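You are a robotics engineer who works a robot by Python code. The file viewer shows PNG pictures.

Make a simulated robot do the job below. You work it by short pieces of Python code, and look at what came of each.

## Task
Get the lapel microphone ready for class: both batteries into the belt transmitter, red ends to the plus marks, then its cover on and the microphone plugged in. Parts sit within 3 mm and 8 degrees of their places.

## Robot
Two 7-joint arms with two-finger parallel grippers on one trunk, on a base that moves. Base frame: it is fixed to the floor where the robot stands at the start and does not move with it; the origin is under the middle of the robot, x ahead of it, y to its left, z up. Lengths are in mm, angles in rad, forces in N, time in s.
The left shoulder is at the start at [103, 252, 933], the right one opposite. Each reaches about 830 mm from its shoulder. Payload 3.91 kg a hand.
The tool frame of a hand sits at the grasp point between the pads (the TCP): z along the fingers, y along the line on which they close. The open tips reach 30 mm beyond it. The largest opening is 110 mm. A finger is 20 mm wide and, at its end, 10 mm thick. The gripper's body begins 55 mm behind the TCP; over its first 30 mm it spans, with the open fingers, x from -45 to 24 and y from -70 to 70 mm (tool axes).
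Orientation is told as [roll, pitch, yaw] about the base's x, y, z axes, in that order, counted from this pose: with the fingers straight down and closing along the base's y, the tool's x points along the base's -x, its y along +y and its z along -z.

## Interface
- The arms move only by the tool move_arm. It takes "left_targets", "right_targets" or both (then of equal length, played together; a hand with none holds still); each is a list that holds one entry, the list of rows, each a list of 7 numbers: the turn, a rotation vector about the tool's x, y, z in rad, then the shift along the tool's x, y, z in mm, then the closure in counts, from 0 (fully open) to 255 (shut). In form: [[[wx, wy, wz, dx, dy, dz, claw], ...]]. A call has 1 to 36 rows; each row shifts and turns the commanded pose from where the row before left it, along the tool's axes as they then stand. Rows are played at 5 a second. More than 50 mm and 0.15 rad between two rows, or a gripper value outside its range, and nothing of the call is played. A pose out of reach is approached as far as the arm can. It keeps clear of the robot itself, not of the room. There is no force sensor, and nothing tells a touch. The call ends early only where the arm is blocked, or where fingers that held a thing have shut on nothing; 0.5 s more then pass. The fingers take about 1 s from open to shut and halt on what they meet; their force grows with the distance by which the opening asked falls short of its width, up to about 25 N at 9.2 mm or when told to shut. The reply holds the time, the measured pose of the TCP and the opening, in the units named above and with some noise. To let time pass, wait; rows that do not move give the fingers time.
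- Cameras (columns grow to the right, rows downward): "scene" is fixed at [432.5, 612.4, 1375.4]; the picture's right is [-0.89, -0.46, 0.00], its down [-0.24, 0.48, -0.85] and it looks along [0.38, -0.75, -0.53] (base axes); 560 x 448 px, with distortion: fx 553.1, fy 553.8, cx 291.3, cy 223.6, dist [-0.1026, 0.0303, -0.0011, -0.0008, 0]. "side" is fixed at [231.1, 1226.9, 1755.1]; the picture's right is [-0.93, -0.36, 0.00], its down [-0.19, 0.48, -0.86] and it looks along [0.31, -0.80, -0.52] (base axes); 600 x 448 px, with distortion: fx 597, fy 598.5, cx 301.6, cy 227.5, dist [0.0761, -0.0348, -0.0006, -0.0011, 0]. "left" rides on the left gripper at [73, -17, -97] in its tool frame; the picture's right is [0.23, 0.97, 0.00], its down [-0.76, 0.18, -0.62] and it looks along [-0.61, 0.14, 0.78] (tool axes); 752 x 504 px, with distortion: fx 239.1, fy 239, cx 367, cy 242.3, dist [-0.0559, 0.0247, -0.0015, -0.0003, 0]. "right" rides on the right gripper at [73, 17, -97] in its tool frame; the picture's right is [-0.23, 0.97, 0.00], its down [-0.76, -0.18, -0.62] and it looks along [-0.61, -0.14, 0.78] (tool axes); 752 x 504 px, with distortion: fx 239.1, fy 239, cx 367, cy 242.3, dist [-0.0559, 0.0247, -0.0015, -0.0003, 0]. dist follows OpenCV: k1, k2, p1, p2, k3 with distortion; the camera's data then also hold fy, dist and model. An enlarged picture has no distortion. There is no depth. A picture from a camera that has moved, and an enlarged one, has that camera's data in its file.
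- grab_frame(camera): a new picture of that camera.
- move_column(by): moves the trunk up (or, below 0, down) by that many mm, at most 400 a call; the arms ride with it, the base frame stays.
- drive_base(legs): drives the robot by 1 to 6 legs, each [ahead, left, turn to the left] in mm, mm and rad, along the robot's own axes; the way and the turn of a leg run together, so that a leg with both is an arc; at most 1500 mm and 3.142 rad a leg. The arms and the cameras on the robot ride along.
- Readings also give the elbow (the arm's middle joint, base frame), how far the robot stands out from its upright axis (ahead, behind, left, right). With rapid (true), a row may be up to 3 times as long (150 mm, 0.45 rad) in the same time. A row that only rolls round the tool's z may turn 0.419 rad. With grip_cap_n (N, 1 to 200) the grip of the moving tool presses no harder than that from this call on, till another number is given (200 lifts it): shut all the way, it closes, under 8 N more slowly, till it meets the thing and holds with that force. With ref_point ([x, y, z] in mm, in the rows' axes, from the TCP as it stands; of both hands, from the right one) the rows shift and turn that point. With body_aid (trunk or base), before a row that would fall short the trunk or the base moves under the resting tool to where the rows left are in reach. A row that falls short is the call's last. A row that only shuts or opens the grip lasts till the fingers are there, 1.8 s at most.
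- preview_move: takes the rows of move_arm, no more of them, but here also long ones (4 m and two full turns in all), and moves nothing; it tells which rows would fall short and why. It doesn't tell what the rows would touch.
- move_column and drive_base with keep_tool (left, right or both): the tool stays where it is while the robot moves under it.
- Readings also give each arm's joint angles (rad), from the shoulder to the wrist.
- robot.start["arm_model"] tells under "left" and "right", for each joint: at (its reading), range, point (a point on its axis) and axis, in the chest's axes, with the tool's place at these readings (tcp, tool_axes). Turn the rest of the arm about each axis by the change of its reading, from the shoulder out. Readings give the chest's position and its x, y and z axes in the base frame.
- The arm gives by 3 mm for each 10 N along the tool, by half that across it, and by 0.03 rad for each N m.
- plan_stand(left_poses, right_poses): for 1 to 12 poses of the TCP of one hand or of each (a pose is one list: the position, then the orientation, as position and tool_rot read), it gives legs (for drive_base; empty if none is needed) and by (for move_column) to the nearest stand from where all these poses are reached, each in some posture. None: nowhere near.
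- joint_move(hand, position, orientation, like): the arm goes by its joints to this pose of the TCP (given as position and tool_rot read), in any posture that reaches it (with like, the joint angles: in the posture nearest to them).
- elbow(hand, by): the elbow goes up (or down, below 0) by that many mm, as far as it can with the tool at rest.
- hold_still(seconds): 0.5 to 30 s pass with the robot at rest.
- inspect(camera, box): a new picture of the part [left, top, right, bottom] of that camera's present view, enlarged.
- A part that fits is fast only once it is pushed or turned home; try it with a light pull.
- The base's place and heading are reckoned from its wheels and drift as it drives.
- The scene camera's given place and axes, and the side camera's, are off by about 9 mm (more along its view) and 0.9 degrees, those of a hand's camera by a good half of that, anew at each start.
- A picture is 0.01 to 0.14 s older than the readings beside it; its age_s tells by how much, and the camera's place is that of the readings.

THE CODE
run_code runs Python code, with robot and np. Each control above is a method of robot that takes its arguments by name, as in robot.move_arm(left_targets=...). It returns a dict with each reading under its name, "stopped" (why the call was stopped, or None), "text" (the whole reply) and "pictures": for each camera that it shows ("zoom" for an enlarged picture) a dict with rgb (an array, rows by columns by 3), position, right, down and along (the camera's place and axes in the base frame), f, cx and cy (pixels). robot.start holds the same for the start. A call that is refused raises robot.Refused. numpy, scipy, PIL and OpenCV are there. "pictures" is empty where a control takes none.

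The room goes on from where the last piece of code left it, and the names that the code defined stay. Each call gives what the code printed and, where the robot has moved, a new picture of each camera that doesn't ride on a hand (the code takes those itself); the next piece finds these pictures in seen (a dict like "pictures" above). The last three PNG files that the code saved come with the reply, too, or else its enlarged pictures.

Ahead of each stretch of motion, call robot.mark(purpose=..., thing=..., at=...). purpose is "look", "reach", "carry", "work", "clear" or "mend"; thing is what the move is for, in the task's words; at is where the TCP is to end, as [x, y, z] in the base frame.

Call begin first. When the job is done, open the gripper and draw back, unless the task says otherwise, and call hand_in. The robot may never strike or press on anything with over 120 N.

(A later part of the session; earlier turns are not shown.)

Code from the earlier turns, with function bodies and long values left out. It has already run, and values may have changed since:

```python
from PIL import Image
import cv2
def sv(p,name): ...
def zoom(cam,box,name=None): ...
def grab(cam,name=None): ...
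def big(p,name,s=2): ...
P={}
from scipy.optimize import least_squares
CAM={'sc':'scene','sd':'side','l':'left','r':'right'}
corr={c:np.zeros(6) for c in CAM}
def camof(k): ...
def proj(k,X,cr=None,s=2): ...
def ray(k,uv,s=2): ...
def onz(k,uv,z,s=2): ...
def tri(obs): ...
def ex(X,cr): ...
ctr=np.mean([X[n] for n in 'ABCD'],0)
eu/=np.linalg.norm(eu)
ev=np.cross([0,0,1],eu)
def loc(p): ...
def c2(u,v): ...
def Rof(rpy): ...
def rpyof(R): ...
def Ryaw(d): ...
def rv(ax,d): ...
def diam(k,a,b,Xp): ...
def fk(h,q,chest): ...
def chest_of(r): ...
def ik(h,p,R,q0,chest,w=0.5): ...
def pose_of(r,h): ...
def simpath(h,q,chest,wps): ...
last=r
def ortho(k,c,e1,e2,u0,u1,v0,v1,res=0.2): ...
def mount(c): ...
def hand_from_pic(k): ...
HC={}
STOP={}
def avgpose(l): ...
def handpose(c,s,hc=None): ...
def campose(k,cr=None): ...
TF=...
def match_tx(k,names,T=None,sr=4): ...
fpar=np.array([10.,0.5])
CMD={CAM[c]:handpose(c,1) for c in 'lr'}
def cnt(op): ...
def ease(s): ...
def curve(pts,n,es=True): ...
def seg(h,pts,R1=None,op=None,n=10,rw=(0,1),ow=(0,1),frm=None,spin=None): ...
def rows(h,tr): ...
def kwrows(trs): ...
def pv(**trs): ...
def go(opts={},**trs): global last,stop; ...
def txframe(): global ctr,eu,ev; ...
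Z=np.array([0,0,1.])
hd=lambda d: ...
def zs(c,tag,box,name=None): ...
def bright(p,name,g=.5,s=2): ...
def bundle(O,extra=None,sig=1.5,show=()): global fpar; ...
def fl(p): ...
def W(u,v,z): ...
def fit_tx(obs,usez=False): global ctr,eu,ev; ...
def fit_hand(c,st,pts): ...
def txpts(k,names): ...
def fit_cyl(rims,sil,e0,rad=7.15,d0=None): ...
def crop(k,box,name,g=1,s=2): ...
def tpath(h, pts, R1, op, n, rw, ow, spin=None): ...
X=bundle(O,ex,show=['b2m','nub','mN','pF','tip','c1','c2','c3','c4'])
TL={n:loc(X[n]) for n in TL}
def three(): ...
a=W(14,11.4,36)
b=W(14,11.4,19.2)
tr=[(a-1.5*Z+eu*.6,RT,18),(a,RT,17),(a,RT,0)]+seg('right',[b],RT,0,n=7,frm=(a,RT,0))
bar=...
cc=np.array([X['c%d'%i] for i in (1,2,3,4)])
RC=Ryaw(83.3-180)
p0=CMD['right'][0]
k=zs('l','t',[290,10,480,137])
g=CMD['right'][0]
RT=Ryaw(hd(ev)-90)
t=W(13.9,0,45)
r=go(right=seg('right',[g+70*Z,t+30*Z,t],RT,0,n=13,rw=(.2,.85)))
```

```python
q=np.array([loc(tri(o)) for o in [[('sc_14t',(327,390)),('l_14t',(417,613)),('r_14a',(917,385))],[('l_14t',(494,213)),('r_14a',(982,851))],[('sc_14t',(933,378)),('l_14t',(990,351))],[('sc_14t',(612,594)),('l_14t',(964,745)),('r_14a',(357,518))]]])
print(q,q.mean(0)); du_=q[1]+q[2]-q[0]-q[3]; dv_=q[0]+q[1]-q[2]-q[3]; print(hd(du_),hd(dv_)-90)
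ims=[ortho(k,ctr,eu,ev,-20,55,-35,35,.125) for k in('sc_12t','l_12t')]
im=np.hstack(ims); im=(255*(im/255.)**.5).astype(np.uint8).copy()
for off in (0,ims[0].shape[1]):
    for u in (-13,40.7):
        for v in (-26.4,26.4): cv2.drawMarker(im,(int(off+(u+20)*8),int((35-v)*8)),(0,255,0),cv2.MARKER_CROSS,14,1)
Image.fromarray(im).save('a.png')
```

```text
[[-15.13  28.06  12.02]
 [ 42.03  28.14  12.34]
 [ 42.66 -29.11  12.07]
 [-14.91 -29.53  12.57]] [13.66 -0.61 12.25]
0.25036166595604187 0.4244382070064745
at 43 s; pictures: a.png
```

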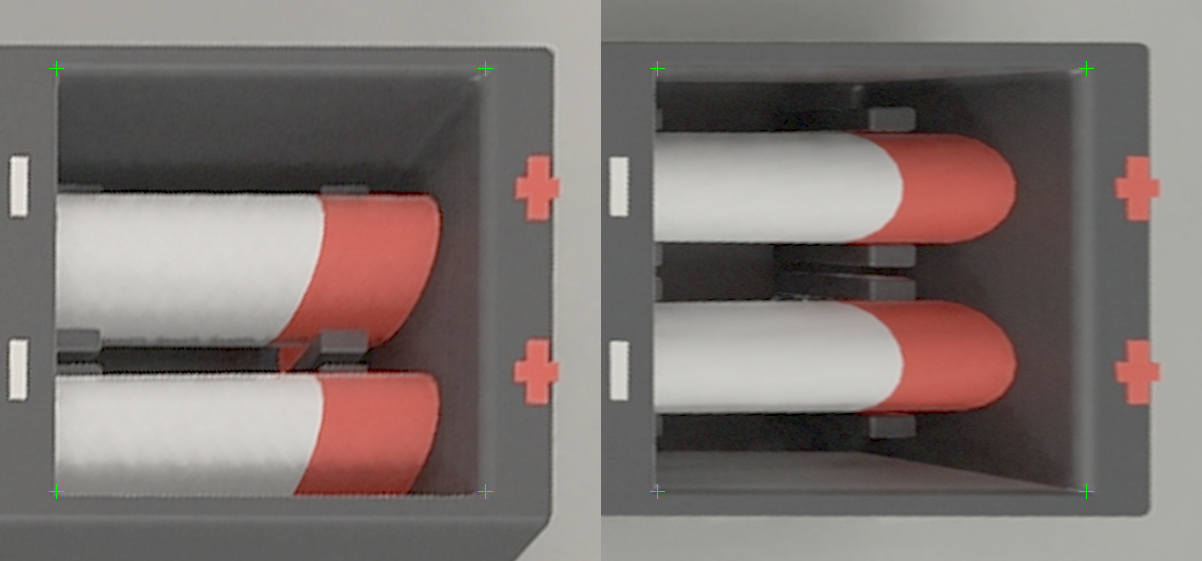

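```python
CMD['right']=handpose('r',14); p0,R_=CMD['right']
R1=Ryaw(np.degrees(rpyof(R_)[2])-.3)
a=p0+.15*eu+.8*ev-5*Z; b=a-11.5*Z
robot.mark(purpose='work',thing='cover',at=fl(a-5*Z))
tr=seg('right',[a],R1,0,n=2)+[(a+(b-a)*s,R1,0) for s in np.linspace(0,1,7)[1:]]
r=go(right=tr)
three()
fit_tx({'sc_15t':match_tx('sc_15t',['mF','mN','disp','mic'])})
fit_hand('r',15,txpts('r_15a',['mF','mN','disp','mic']))
```

```text
right_targets 8 max turn 0.003 shift 2.5
stop 15 t 44.9 stopped: None
left [846.9 203.3 825.6] read-cmd [-0.17 -0.36 -0.39] pic-cmd [0.16 0.12 0.62] rot mrad [-0.92 -2.07 -0.95] open 12.4
right [800.3  56.5 812.5] read-cmd [0.7  1.52 6.74] pic-cmd [-0.43  0.49  6.3 ] rot mrad [-0.19  1.73  4.36] open 15.0
tx [803.81  69.75 778.16] [0.53 1.24 0.  ] turn 0.2209020538036448 rms 0.0900145608482105
hand r [799.47  55.86 812.68] loc [14.55  0.03 34.52] [  -0.1    -0.04 -107.27] -cmd [-0.13  0.89  6.92] cost 0.20054217896224286
at 45 s; pictures: scene, side, a.png, b.png, c.png
```

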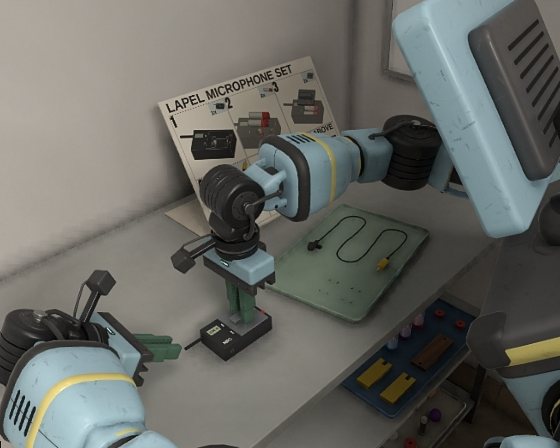

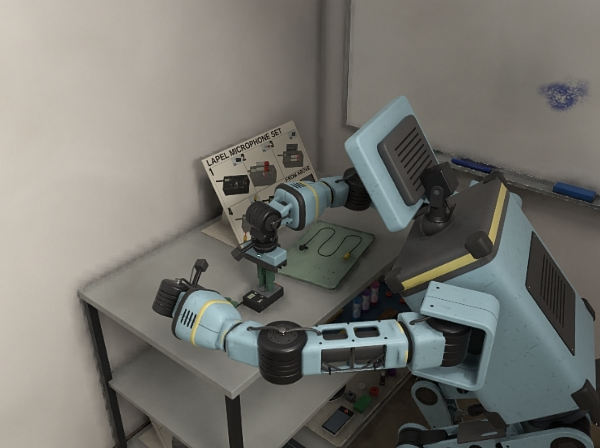

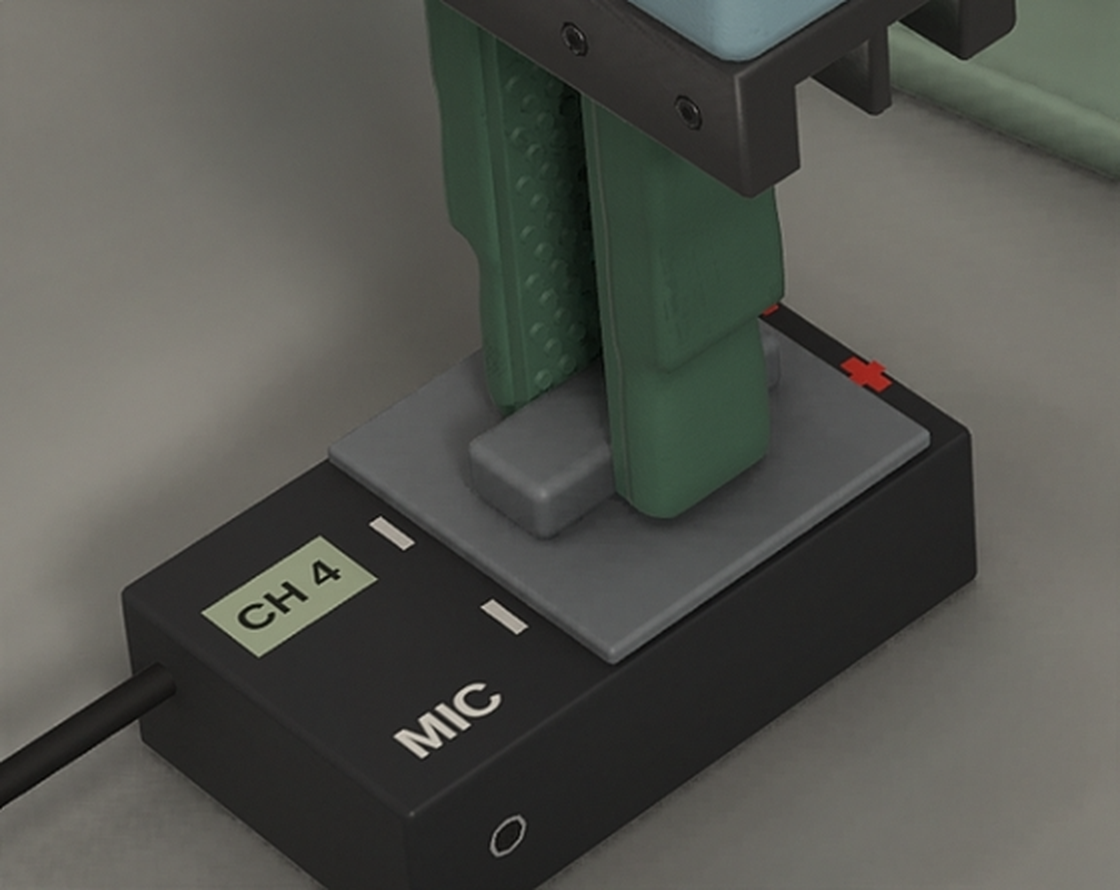

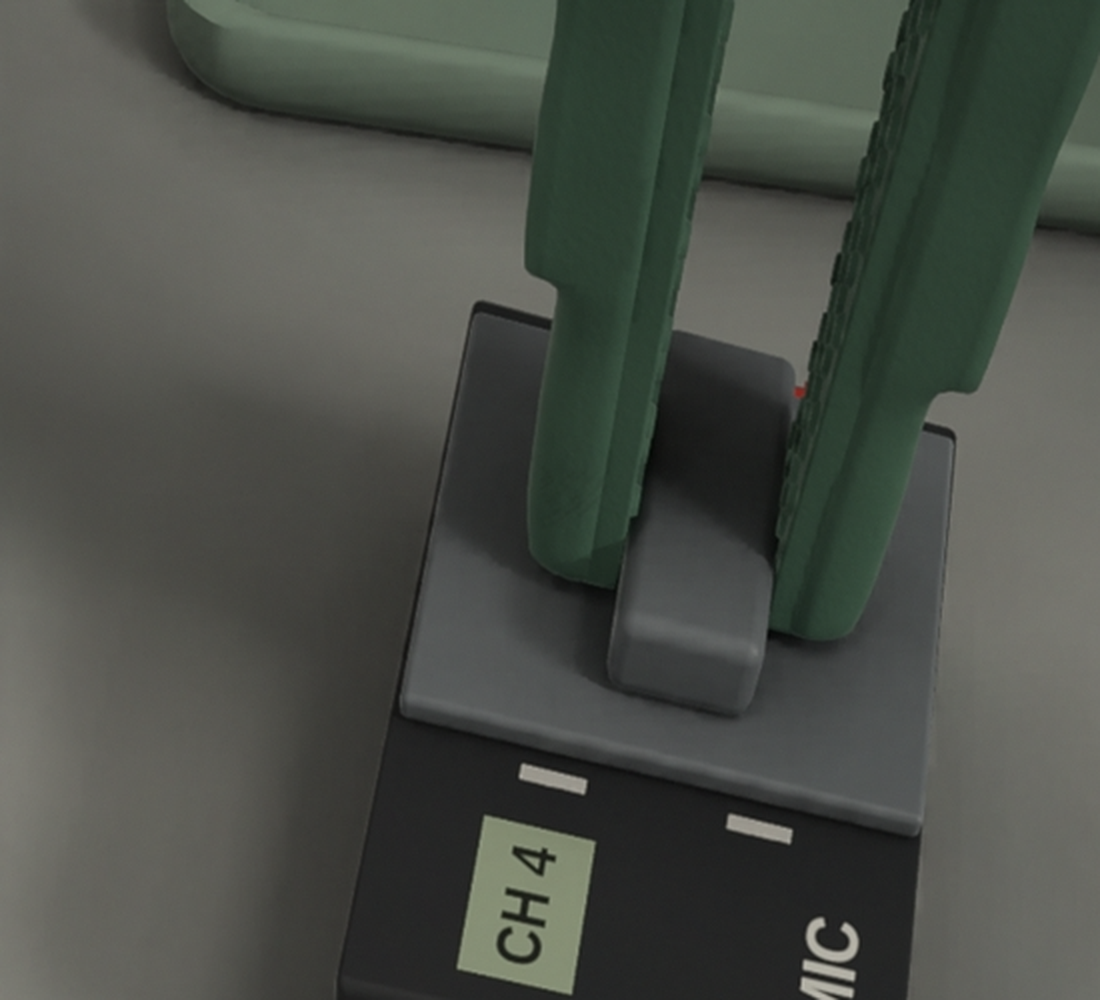

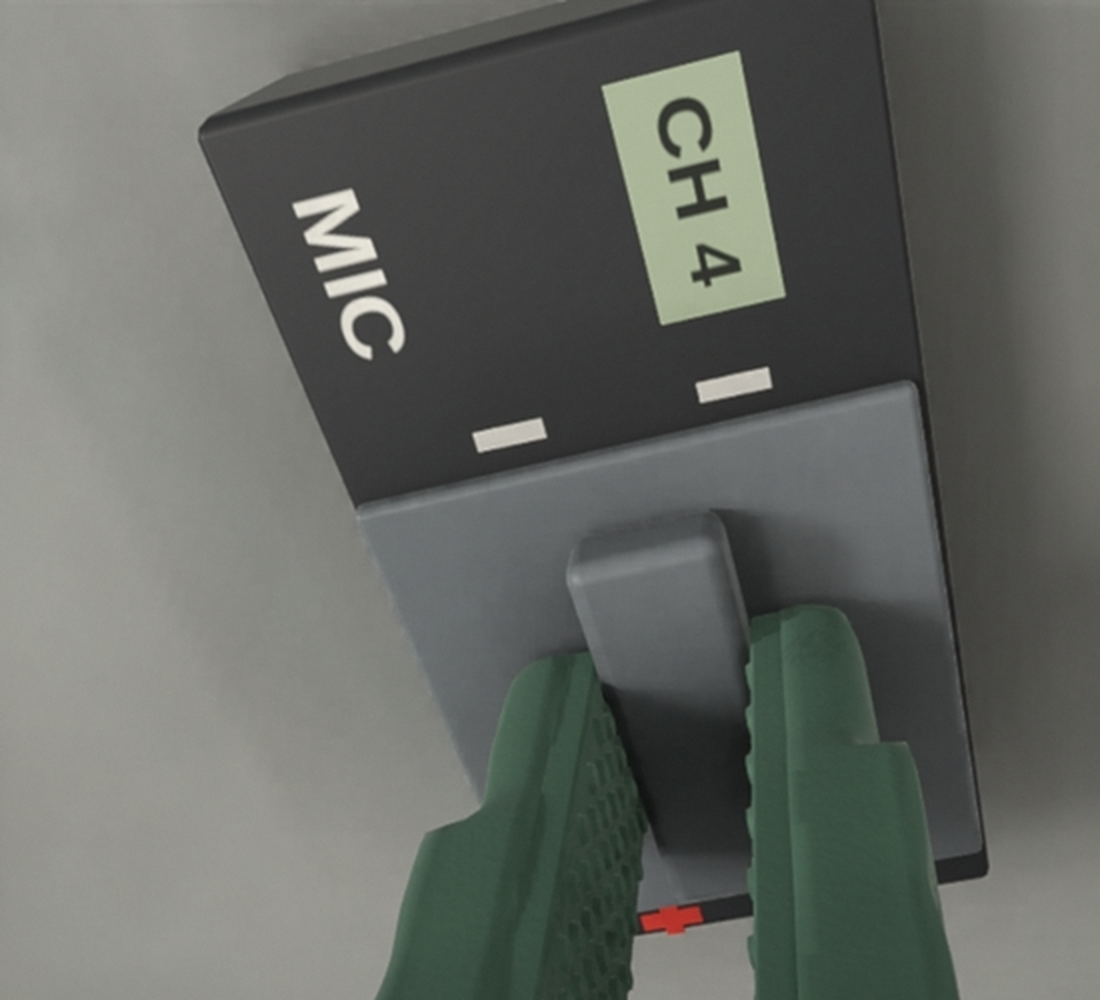

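```python
p0,R_=CMD['right']
robot.mark(purpose='work',thing='cover',at=fl(p0+10*Z))
r=go(right=seg('right',[p0+10*Z],None,0,n=4))
three()
fit_hand('r',16,txpts('r_16a',['mF','mN','disp','mic']))
print(match_tx('r_15a',['mF','mN','disp','mic'])); print(match_tx('r_16a',['mF','mN','disp','mic']))
a=match_tx('sc_16t',['mF','mN','disp'],sr=8); b=match_tx('l_16t',['mF','mN','disp'],sr=8)
for n in a: print(n,loc(tri([('sc_16t',a[n]),('l_16t',b[n])]))-TL[n])
```

```text
right_targets 4 max turn 0.000 shift 3.2
stop 16 t 46.0 stopped: None
left [847.6 203.2 825.3] read-cmd [ 0.53 -0.46 -0.69] pic-cmd [-0.9   0.35  0.62] rot mrad [ 0.02 -0.63  0.07] open 12.4
right [801.1  55.2 816.9] read-cmd [1.5  0.22 1.14] pic-cmd [0.05 1.53 1.19] rot mrad [-4.94  5.12  6.24] open 15.0
hand r [799.91  56.19 814.  ] loc [14.1   0.36 35.84] [  -0.19   -0.38 -107.16] -cmd [ 0.32  1.21 -1.76] cost 7.639349364556481
{'mF': (np.float64(734.2402701162902), np.float64(385.52338637344127)), 'mN': (np.float64(510.27338924470604), np.float64(436.15528152545073)), 'disp': (np.float64(697.6217381615901), np.float64(197.0252667569739)), 'mic': (np.float64(353.9342153746291), np.float64(278.98505475536786))}
{'mF': (np.float64(734.4119978023126), np.float64(385.4346811159105)), 'mN': (np.float64(510.21791011454604), np.float64(436.1573214121842)), 'disp': (np.float64(697.487823404229), np.float64(196.85742446277334)), 'mic': (np.float64(353.93144624302823), np.float64(278.82624665266326))}
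mF [0.35 0.41 3.66]
mN [0.37 0.39 3.78]
disp [0.34 0.36 3.61]
at 46 s; pictures: scene, side, a.png, b.png, c.png
```

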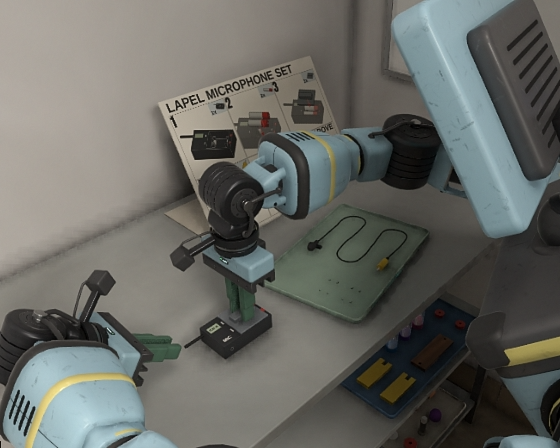

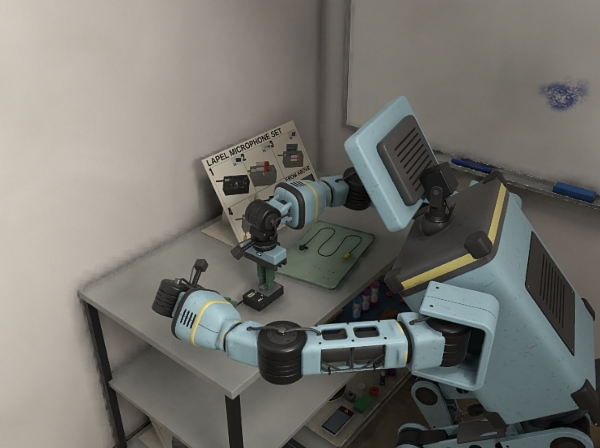

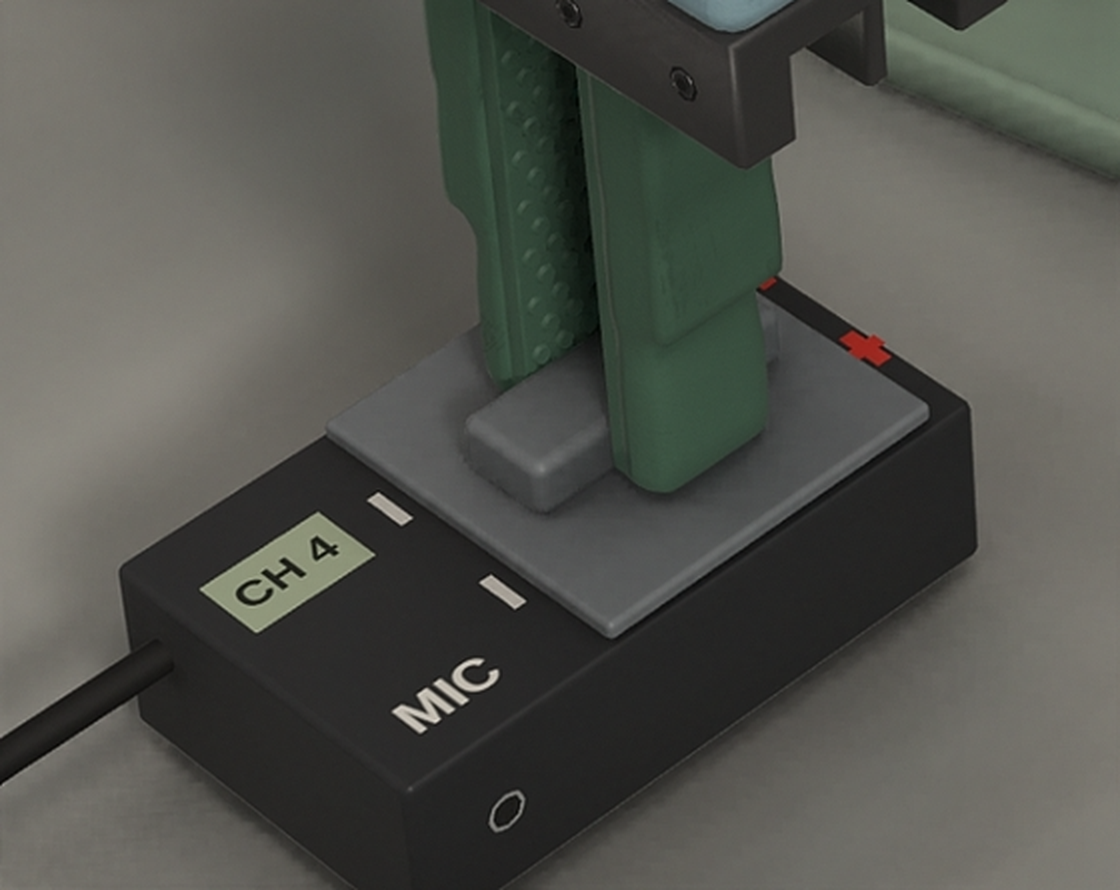

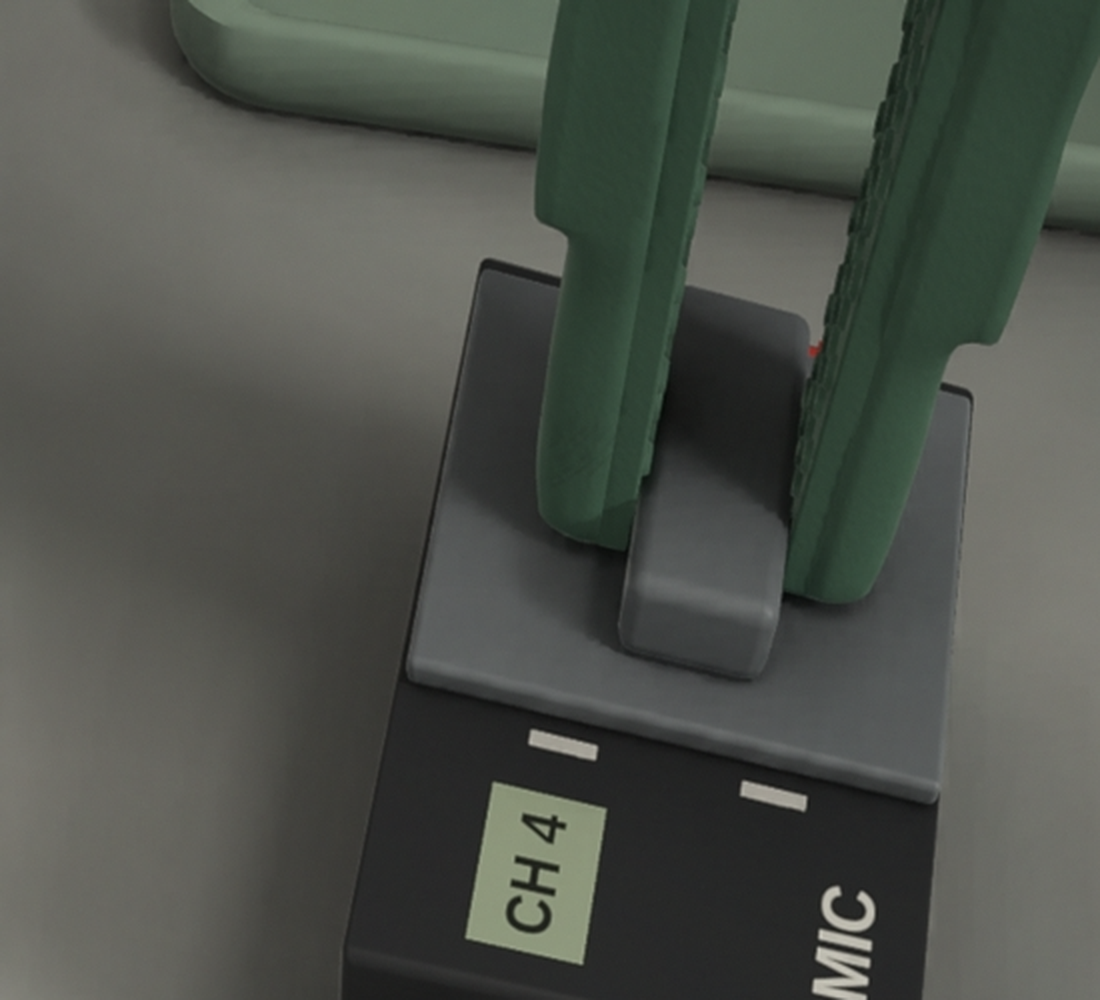

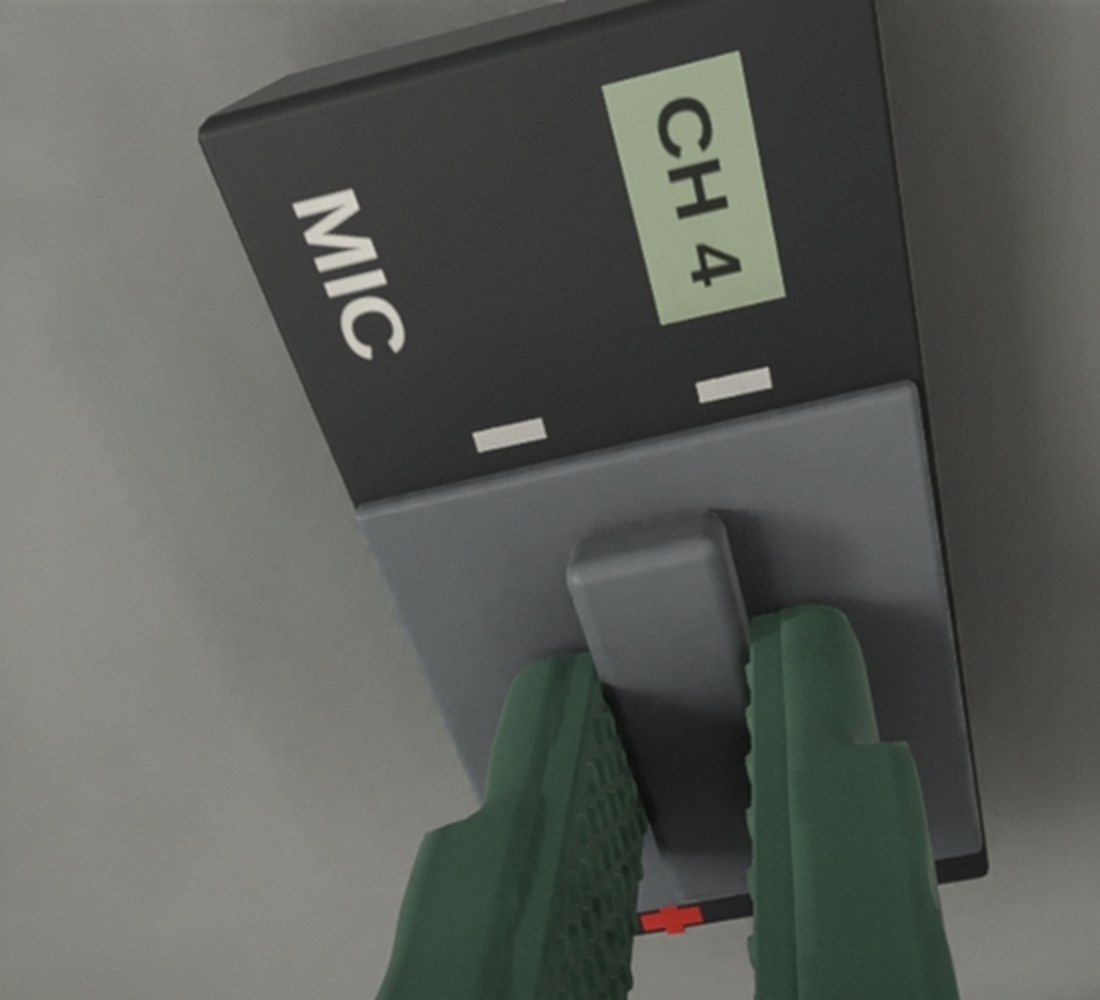

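```python
pf=tri([('sc_b',(879,293)),('l_b',(430,405)),('l_1b',(202,158)),('r_1b',(223,202)),('r_b',(440,453))])
prr=onz('r_1b',(55,218),pf[2]); print(pf,prr,X['tip'],hd(X['tip']-prr),np.linalg.norm(pf-prr),np.linalg.norm(X['tip']-pf))
# marker ledge
wd=np.array([.953,-.304,0]); wn=np.array([.304,.953,0]); A_=[];b_=[]
for k,uv,s in (('sd_h',(511,26),2),('r_0',(60,358),1)):
    t,d=ray(k,uv,s); n=np.cross(d,wd); A_.append([n@wn,n[2]]); b_.append(n@t)
print('ledge (normal dist,z)',np.linalg.solve(A_,b_),'wall',wn@[387,-637,0])
def boxpts(lo,hi,st=4):
    g=np.stack(np.meshgrid(*[np.linspace(a,b,int((b-a)/st)+2) for a,b in zip(lo,hi)]),-1).reshape(-1,3)
    return g[np.any(np.isclose(g,lo)|np.isclose(g,hi),axis=1)]
def handpts(s): return np.vstack([boxpts([-10,-22,-55],[10,22,3]),boxpts([-10,-17,3],[10,17,30]),boxpts([-45,-70,-105],[24,70,-55]),boxpts([-50,-50,-150],[50,50,-105]),boxpts([-70,-70,-240],[70,70,-140]),boxpts([20,20*s-25,-135],[108,20*s+25,-83])])
from scipy.spatial import cKDTree
hl,hr=handpts(-1),handpts(1)
for lean,yw,pit,vt in [(55,0,20,8),(62,0,20,8),(62,5,20,8),(62,8,20,8),(65,5,20,8),(62,8,15,8),(62,8,25,8)]:
    RLp=rv(Z,-yw)@rv(ev,-lean)@Ryaw(90+hd(ev)); pl=W(-37,vt,0)-RLp@[-10,0,30]
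    Rp=Ryaw(180+hd(ev))@rv([0,1,0],pit); pr=W(-35,-30-22,-18.4)-Rp@[-10,0,30]
    a=hl[hl[:,2]<-50]@RLp.T+pl; b=hr[hr[:,2]<-50]@Rp.T+pr
    print(lean,yw,pit,'clear',cKDTree(a).query(b)[0].min().round(1),'low',(a[:,2].min()-751).round(),'z',Rp[:,2]@ev,ik('left',pl,RLp,np.array(last['left_joint angles']),chest_of(last)))
dp=(X['tip']-prr); dp[2]=0; dp/=np.linalg.norm(dp)
RP=Ryaw(hd(dp)-180)@rv([0,1,0],20); gp=pf-22*dp-4.6*Z-RP@[-10,0,30]
q,e=ik('right',gp,RP,np.array(last['right_joint angles']),chest_of(last)); el=fk('right',q,chest_of(last))[2][3]; print(gp,q,el,el@wn)
```

```text
[ 655.83 -187.28  759.79] [ 652.49 -212.62  759.79] [ 656.9  -173.59  760.44] 83.55268938287195 25.558845050131225 13.749181536884421
ledge (normal dist,z) [-164.19 1061.02] wall -489.41299999999995
55 0 20 clear 0.6 low 47.0 z 0.34202014332566866 (array([ 2.24,  0.58, -1.61,  1.15, -0.61,  1.32, -1.45]), np.float64(0.0007045577223187043))
62 0 20 clear 1.3 low 36.0 z 0.34202014332566866 (array([ 2.18,  0.58, -1.57,  1.11, -0.53,  1.34, -1.52]), np.float64(0.0005468970094423208))
62 5 20 clear 0.3 low 36.0 z 0.34202014332566866 (array([ 2.18,  0.52, -1.56,  1.  , -0.52,  1.46, -1.58]), np.float64(0.00010116258049030248))
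62 8 20 clear 1.9 low 36.0 z 0.34202014332566866 (array([ 2.18,  0.48, -1.56,  0.92, -0.52,  1.54, -1.62]), np.float64(0.0003745884901871938))
65 5 20 clear 3.8 low 31.0 z 0.34202014332566866 (array([ 2.16,  0.52, -1.55,  0.97, -0.49,  1.48, -1.61]), np.float64(0.00015169651062642582))
62 8 15 clear 0.9 low 36.0 z 0.25881904510252074 (array([ 2.18,  0.48, -1.56,  0.92, -0.52,  1.54, -1.62]), np.float64(0.0003745884901871938))
62 8 25 clear 5.1 low 36.0 z 0.4226182617406994 (array([ 2.18,  0.48, -1.56,  0.92, -0.52,  1.54, -1.62]), np.float64(0.0003745884901871938))
[ 653.26 -210.    786.8 ] [ 2.35  1.11 -1.57  2.21 -1.36  1.29 -0.37] [ 480.24 -534.41  949.14] -363.30178329762987
at 46 s; pictures: none, as the robot has not moved
```

```python
for lean,yw,rol,vt in [(60,0,15,5),(64,4,16,5),(64,4,18,5),(66,4,15,5)]:
    RLp=rv(Z,-yw)@rv(ev,-lean)@Ryaw(90+hd(ev)); pl=W(-37,vt,0)-RLp@[-10,0,30]
    Rp=rv(ev,rol)@Ryaw(180+hd(ev)); pr=W(-35,-30-15,-14)-Rp@[0,0,26]
    a=hl@RLp.T+pl; b=hr@Rp.T+pr
    print(lean,yw,rol,'clear',cKDTree(a).query(b)[0].min().round(1),cKDTree(a[hl[:,2]<-50]).query(b[hr[:,2]<-50])[0].min().round(1),'low',(b[:,2].min()-751).round(1),loc(pr))
wb=tri([('sc_0',(2*382.5,2*73)),('sd_0',(2*346.5,2*124))]); print('board corner',wb,wb@wn)
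t,d=ray('sd_0',(346.5,124),1); print(t+d*(-495-t@wn)/(d@wn))
k=zs('sd','w',[335,100,435,175],'a.png')
RP=Ryaw(hd(dp)-180); gp=pf-14.5*dp+26*Z
q,e=ik('right',gp,RP,np.array(last['right_joint angles']),chest_of(last)); el=fk('right',q,chest_of(last))[2][3]; print(gp,q,el,el@wn)
for z in (900,930,960): print(z,onz('sd_h',(511,26),z)@wn,onz('r_0',(60,358),z,1)@wn)
```

```text
60 0 15 clear 15.9 15.9 low 4.9 [-28.27 -45.    11.11]
64 4 16 clear 20.9 25.6 low 4.6 [-27.83 -45.    10.99]
64 4 18 clear 21.4 29.2 low 4.1 [-26.97 -45.    10.73]
66 4 15 clear 21.1 27.0 low 4.9 [-28.27 -45.    11.11]
board corner [ 887.83 -887.56  894.93] -575.9421326279437
[ 849.86 -790.51  935.96]
[ 654.2  -201.69  785.79] [ 2.46  0.88 -1.66  2.16 -1.43  1.55 -0.18] [ 536.92 -487.16  977.04] -301.03490016722117
900 -490.0921872177372 -572.9388389166332
930 -429.39136367571473 -496.8026215822888
960 -368.6905401336919 -420.6664042479443
at 46 s; pictures: a.png
```

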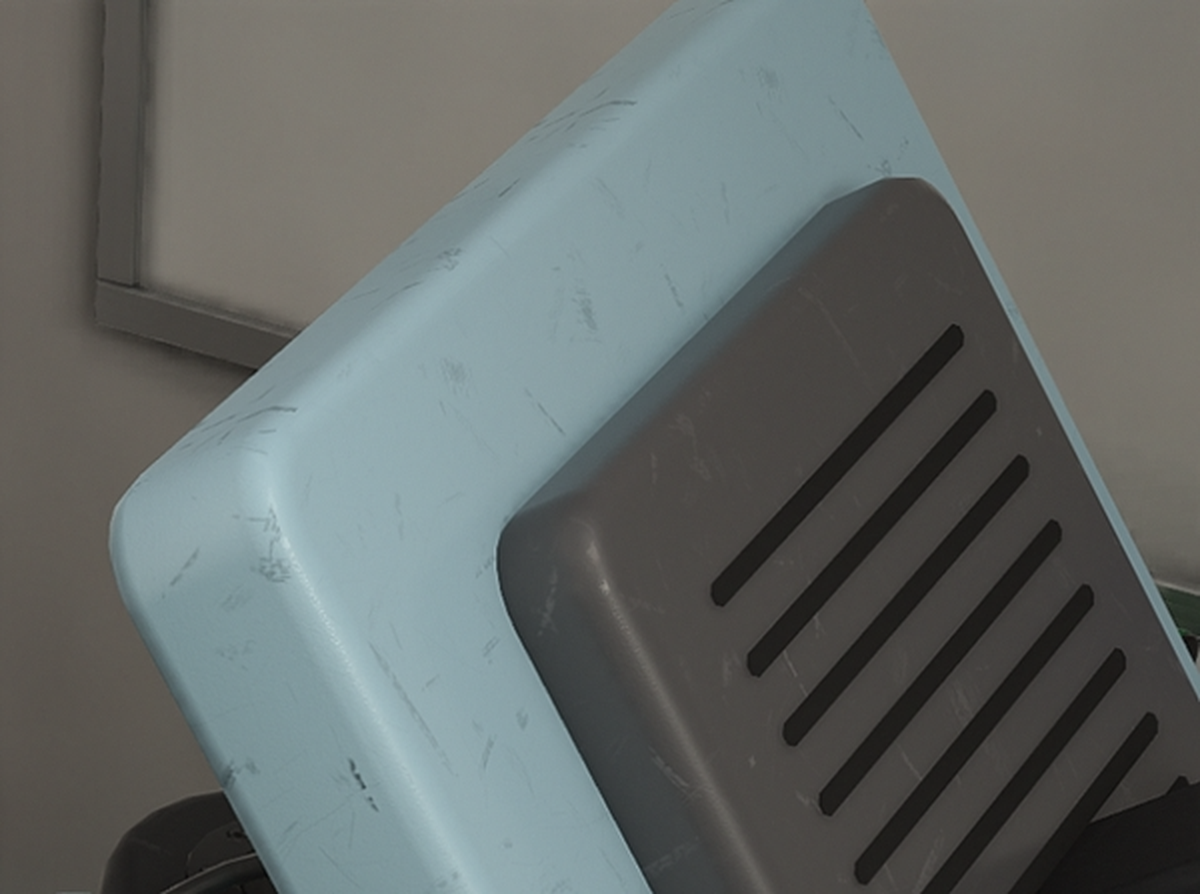

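```python
p0,R_=CMD['right']; CMD['right']=(p0+np.array([.4,.8,.7]),Ryaw(-107.2)); p0,R_=CMD['right']
a=p0-4.2*Z
robot.mark(purpose='clear',thing='cover',at=fl(a))
r=go(right=[(p0-2.4*Z,R_,0),(a,R_,0),(a,R_,0),(a,R_,28)])
robot.mark(purpose='reach',thing='microphone plug',at=fl(gp))
r=go(right=seg('right',[a+55*Z,gp+75*Z,gp+12*Z],RP,28,n=15,rw=(.2,.8)))
zs('sc','t',[183,288,277,363]); k=zs('l','t',[275,40,470,171]); STOP[k]=2; zs('r','a',[280,140,430,240],'a.png'); zs('sc','f',[335,220,429,295],'b.png')
big(P['sc_18t'],'c.png')
fit_tx({'sc_18t':match_tx('sc_18t',list(TF)),'l_18t':match_tx('l_18t',['mF','mN','disp','mic'])})
```

```text
right_targets 4 max turn 0.000 shift 2.4
stop 17 t 47.1 stopped: None
left [847.6 203.3 825.2] read-cmd [ 0.53 -0.36 -0.79] pic-cmd [-0.8   0.44  0.42] rot mrad [ 0.04 -0.56  0.19] open 12.4
right [799.6  54.6 812.5] read-cmd [-0.4  -1.18  0.24] pic-cmd [-1.87 -0.36  2.22] rot mrad [-1.21  2.99 -0.31] open 27.9
right_targets 15 max turn 0.026 shift 31.9
stop 18 t 50.5 stopped: None
left [847.6 203.3 825.1] read-cmd [ 0.53 -0.36 -0.89] pic-cmd [-0.8   0.44  0.32] rot mrad [ 0.04 -0.56  0.24] open 12.4
right [ 653.7 -201.8  799.3] read-cmd [-0.5  -0.11  1.51] pic-cmd [-2.24 -1.    2.1 ] rot mrad [ 0.26  6.56 -1.94] open 27.9
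tx [803.94  69.69 778.16] [0.66 1.19 0.  ] turn 0.20869298505596134 rms 0.2730492909356111
at 51 s; pictures: scene, side, a.png, b.png, c.png
```

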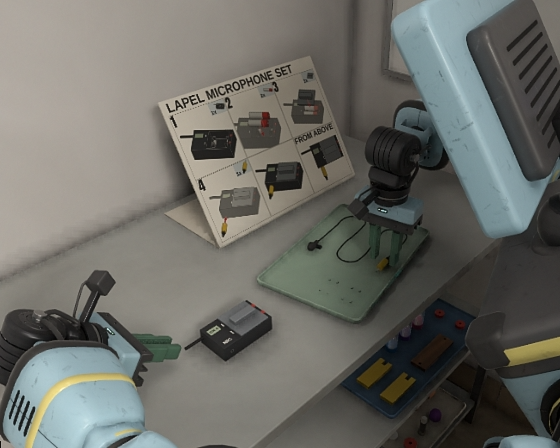

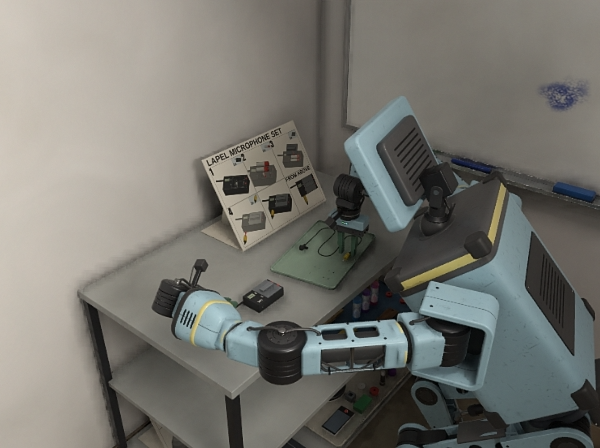

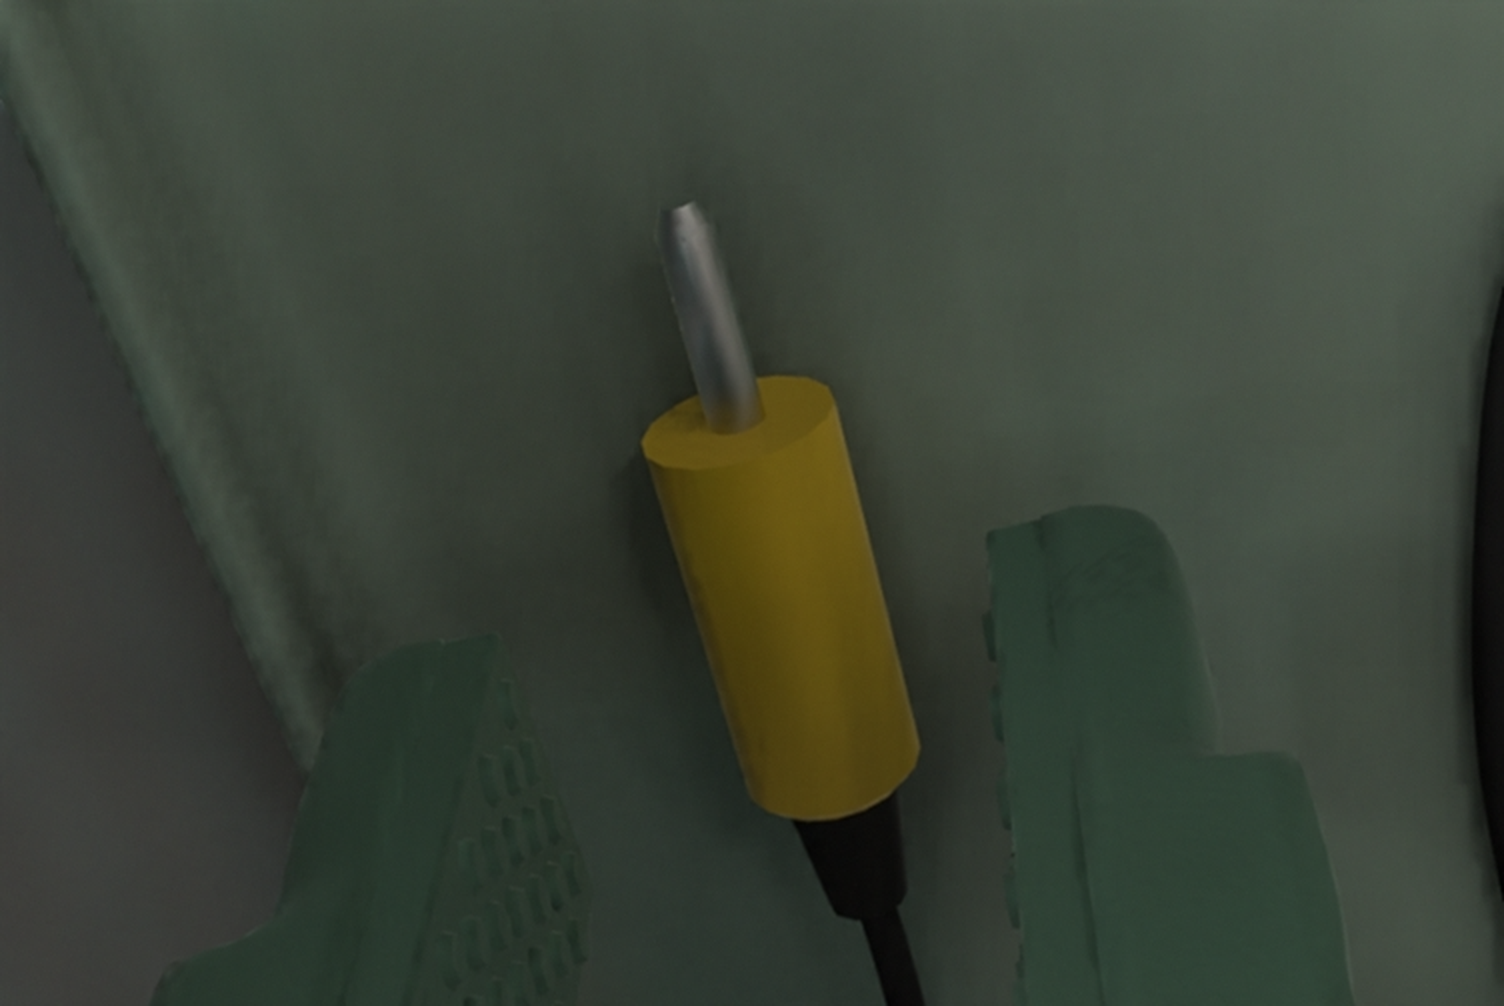

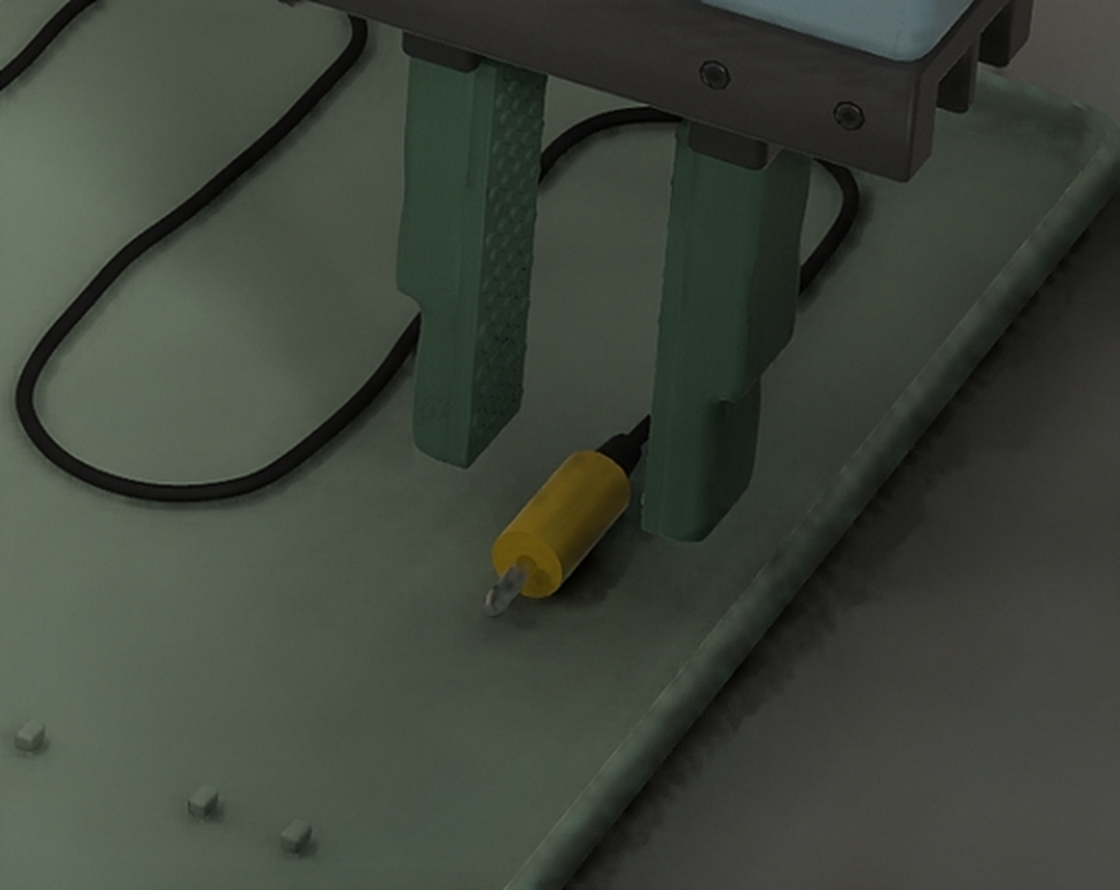

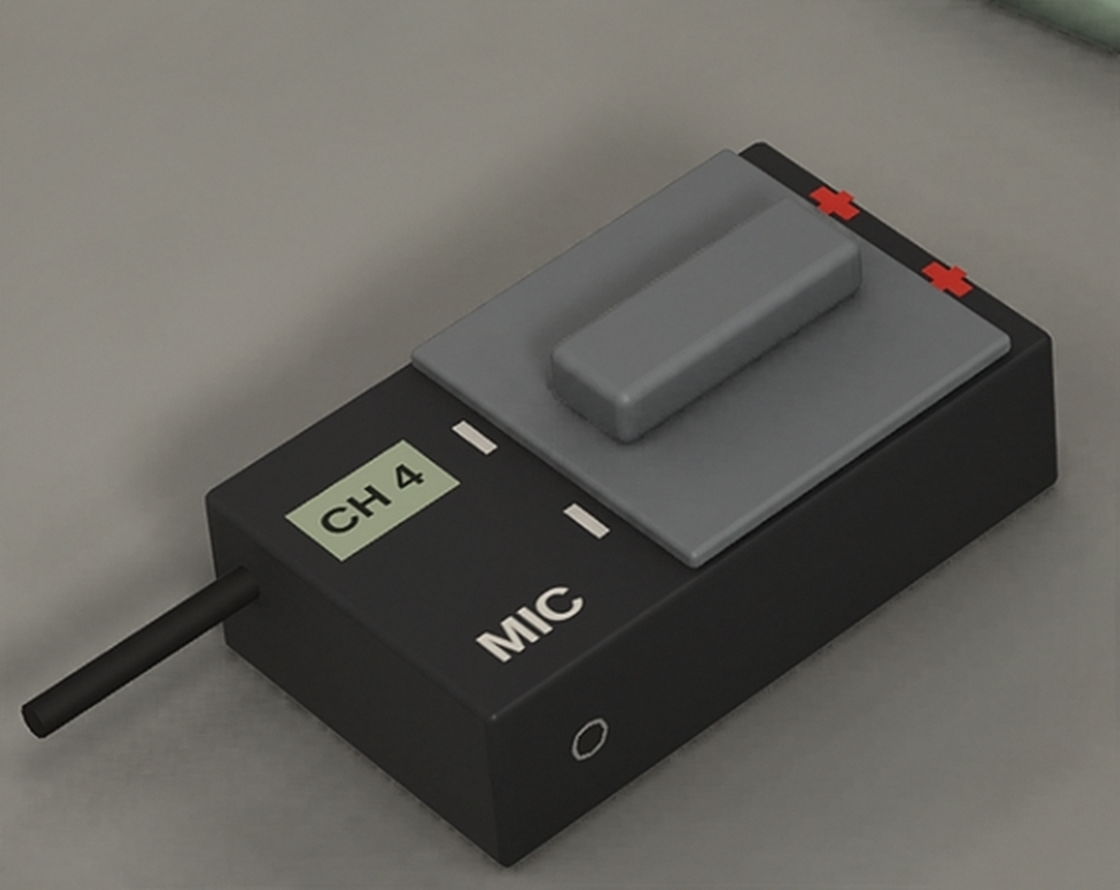

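```python
def fit_hand2(c,st,pts,fing):
    def f(x):
        cr=dict(corr); cr['hc']=dict(HC); cr['hc'][c,st]=x; hp,hR=handpose(c,st,cr['hc'])
        r=[(proj(k,Xw,cr)-uv)/3 for k,Xw,uv in pts]+[(proj(k,hp+hR@[sx*fpar[0],sy*(op/2+fpar[1]),30],cr)-uv)/2 for k,sx,sy,op,uv in fing]
        return np.r_[np.concatenate(r),x/[.002,.002,.002,.9,.9,.9]]
    s=least_squares(f,np.zeros(6),x_scale='jac'); HC[c,st]=s.x; hp,hR=handpose(c,st)
    print('hand',c,hp,'loc',loc(hp),np.degrees(rpyof(hR)),'-cmd',hp-CMD[CAM[c]][0],'cost',s.cost); return hp,hR
hp,hR=fit_hand2('r',18,[('r_18a',pf,(736,419)),('r_18a',X['tip'],(678,205))],[('sc_18f',1,1,27.9,(466,469)),('sc_18f',-1,1,27.9,(522,405)),('sc_18f',1,-1,27.9,(640,528))])
print(hR.T@(pf-hp),hR.T@(X['tip']-hp)); pr2=onz('r_18a',(834,768),pf[2]); pt2=onz('r_18a',(678,205),pf[2]); print(pr2,pt2,hd(pt2-pr2))
print('floor',[onz('sc_18f',uv,754.2) for uv in [(297,853)]],X['k2'],X['b1m'][2]-7.15)
CMD['right']=(hp,hR)
RLp=rv(Z,-4)@rv(ev,-64)@Ryaw(90+hd(ev)); pl=W(-37,4,0)-RLp@[-10,0,30]
RJ=rv(ev,16)@Ryaw(180+hd(ev)); pre=W(-35,-29.6-14.5-14-12,-14.3)-RJ@[0,0,26]
RP=Ryaw(hd(pt2-pr2)-180)
trR=seg('right',[gp+70*Z,pre+55*Z-30*ev,pre],RJ,0,n=24,rw=(.12,.92),frm=(gp,RP,0))
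for p,R,o in trR: print(p,loc(p),np.degrees(rpyof(R)).round())
pv(right=trR,left=seg('left',[pl+25*Z-8*eu,pl],RLp,12,n=24))
```

```text
hand r [ 653.02 -202.47  799.46] loc [304.96 -62.06  21.3 ] [ -0.36  -0.04 -96.55] -cmd [-1.18 -0.78  1.67] cost 5.208819665563989
[15.43  1.31 39.65] [29.16  0.8  39.  ]
[ 652.56 -212.61  759.79] [ 657.03 -173.92  759.79] 83.40193252238767
floor [array([ 664.97, -112.86,  754.2 ])] [670.07 -81.   756.15] 754.0655957860686
[ 654.25 -201.42  791.33] [303.59 -61.2   13.17] [  0.   0. -97.]
[ 654.54 -199.92  799.53] [302.06 -61.38  21.37] [  0.   0. -97.]
[ 655.32 -195.82  809.56] [297.92 -61.87  31.4 ] [ -0.   0. -97.]
[ 656.83 -187.94  819.96] [289.95 -62.81  41.8 ] [  -0.    0. -100.]
[ 659.08 -176.13  829.22] [278.01 -64.21  51.06] [  -1.    1. -104.]
[ 661.95 -161.13  836.63] [262.84 -65.99  58.47] [  -2.    1. -108.]
[ 665.26 -143.78  842.16] [245.3  -68.05  64.  ] [  -2.    2. -113.]
[ 668.9  -124.72  846.05] [226.03 -70.31  67.88] [  -3.    3. -119.]
[ 672.77 -104.44  848.55] [205.52 -72.71  70.39] [  -4.    3. -125.]
[676.81 -83.3  849.9 ] [184.14 -75.22  71.74] [  -5.    3. -131.]
[680.95 -61.62 850.29] [162.22 -77.8   72.13] [  -6.    4. -137.]
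[685.14 -39.68 849.89] [140.05 -80.4   71.73] [  -7.    4. -144.]
[689.44 -17.79 848.88] [117.87 -82.88  70.72] [  -9.    4. -150.]
[694.     3.75 847.29] [ 95.96 -85.02  69.13] [ -10.    4. -157.]
[698.82  24.65 845.02] [ 74.58 -86.7   66.86] [ -11.    3. -163.]
[703.92  44.58 841.94] [ 54.03 -87.84  63.77] [ -12.    3. -170.]
[709.31  63.19 837.9 ] [ 34.67 -88.29  59.74] [ -13.    3. -176.]
[715.02  80.03 832.76] [ 16.89 -87.92  54.59] [-14.   2. 179.]
[721.03  94.54 826.32] [  1.24 -86.55  48.15] [-15.   1. 174.]
[727.26 105.98 818.51] [-11.54 -84.05  40.35] [-15.   1. 170.]
[733.39 113.54 809.69] [-20.6  -80.47  31.53] [-16.   0. 166.]
[738.78 117.08 800.96] [-25.6 -76.4  22.8] [-16.   0. 163.]
[742.87 117.78 793.73] [-27.49 -72.72  15.57] [-16.   0. 162.]
[745.46 117.32 788.85] [-27.83 -70.1   10.69] [-16.   0. 162.]
right_targets 24 max turn 0.116 shift 22.3
left_targets 24 max turn 0.009 shift 5.1
every row is in reach
at 51 s; pictures: scene, side
```

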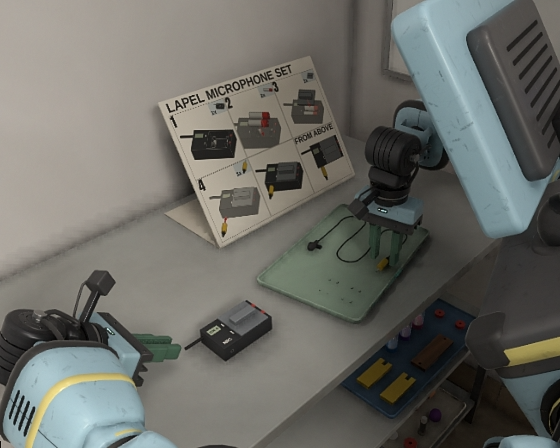

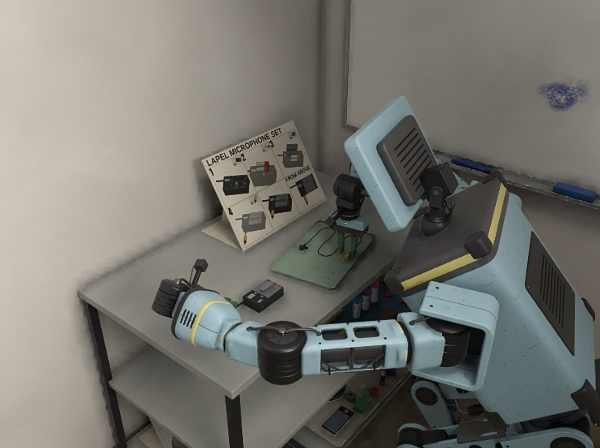

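```python
gp2=gp+.4*Z
tr=seg('right',[gp2+4*Z,gp2],RP,20,n=4); tr.append((gp2,RP,0))
r=go(dict(grip_cap_n=25),right=tr)
zs('r','a',[280,150,430,250],'a.png')
n=24
trR=seg('right',[gp2+60*Z,pre+45*Z-30*ev,pre],RJ,0,n=n,rw=(.12,.88))
press=-4.3*Z+1.1*eu
trL=[(CMD['left'][0],CMD['left'][1],12)]*8+seg('left',[pl+25*Z-8*eu,pl+1*Z],RLp,12,n=12)+[(pl+press*s,RLp,12) for s in(.1,.4,.7,1)]
print([cKDTree(hl@Rl.T+p_l).query(hr@Rr.T+p_r)[0].min().round() for (p_l,Rl,_),(p_r,Rr,_) in list(zip(trL,trR))[14:]])
pv(right=trR,left=trL)
```

```text
right_targets 5 max turn 0.002 shift 4.3
stop 19 t 52.1 stopped: None
left [847.6 203.2 825.1] read-cmd [ 0.53 -0.46 -0.89] pic-cmd [-0.81  0.35  0.32] rot mrad [ 0.03 -0.54  0.14] open 12.4
right [ 655.4 -200.7  785.9] read-cmd [ 1.2   0.99 -0.29] pic-cmd [-0.77  0.89 -0.69] rot mrad [-1.19 -0.81  0.64] open 10.7
[np.float64(130.0), np.float64(107.0), np.float64(88.0), np.float64(75.0), np.float64(67.0), np.float64(56.0), np.float64(46.0), np.float64(37.0), np.float64(32.0), np.float64(29.0)]
right_targets 24 max turn 0.122 shift 21.7
left_targets 24 max turn 0.018 shift 10.1
every row is in reach
at 52 s; pictures: scene, side, a.png
```

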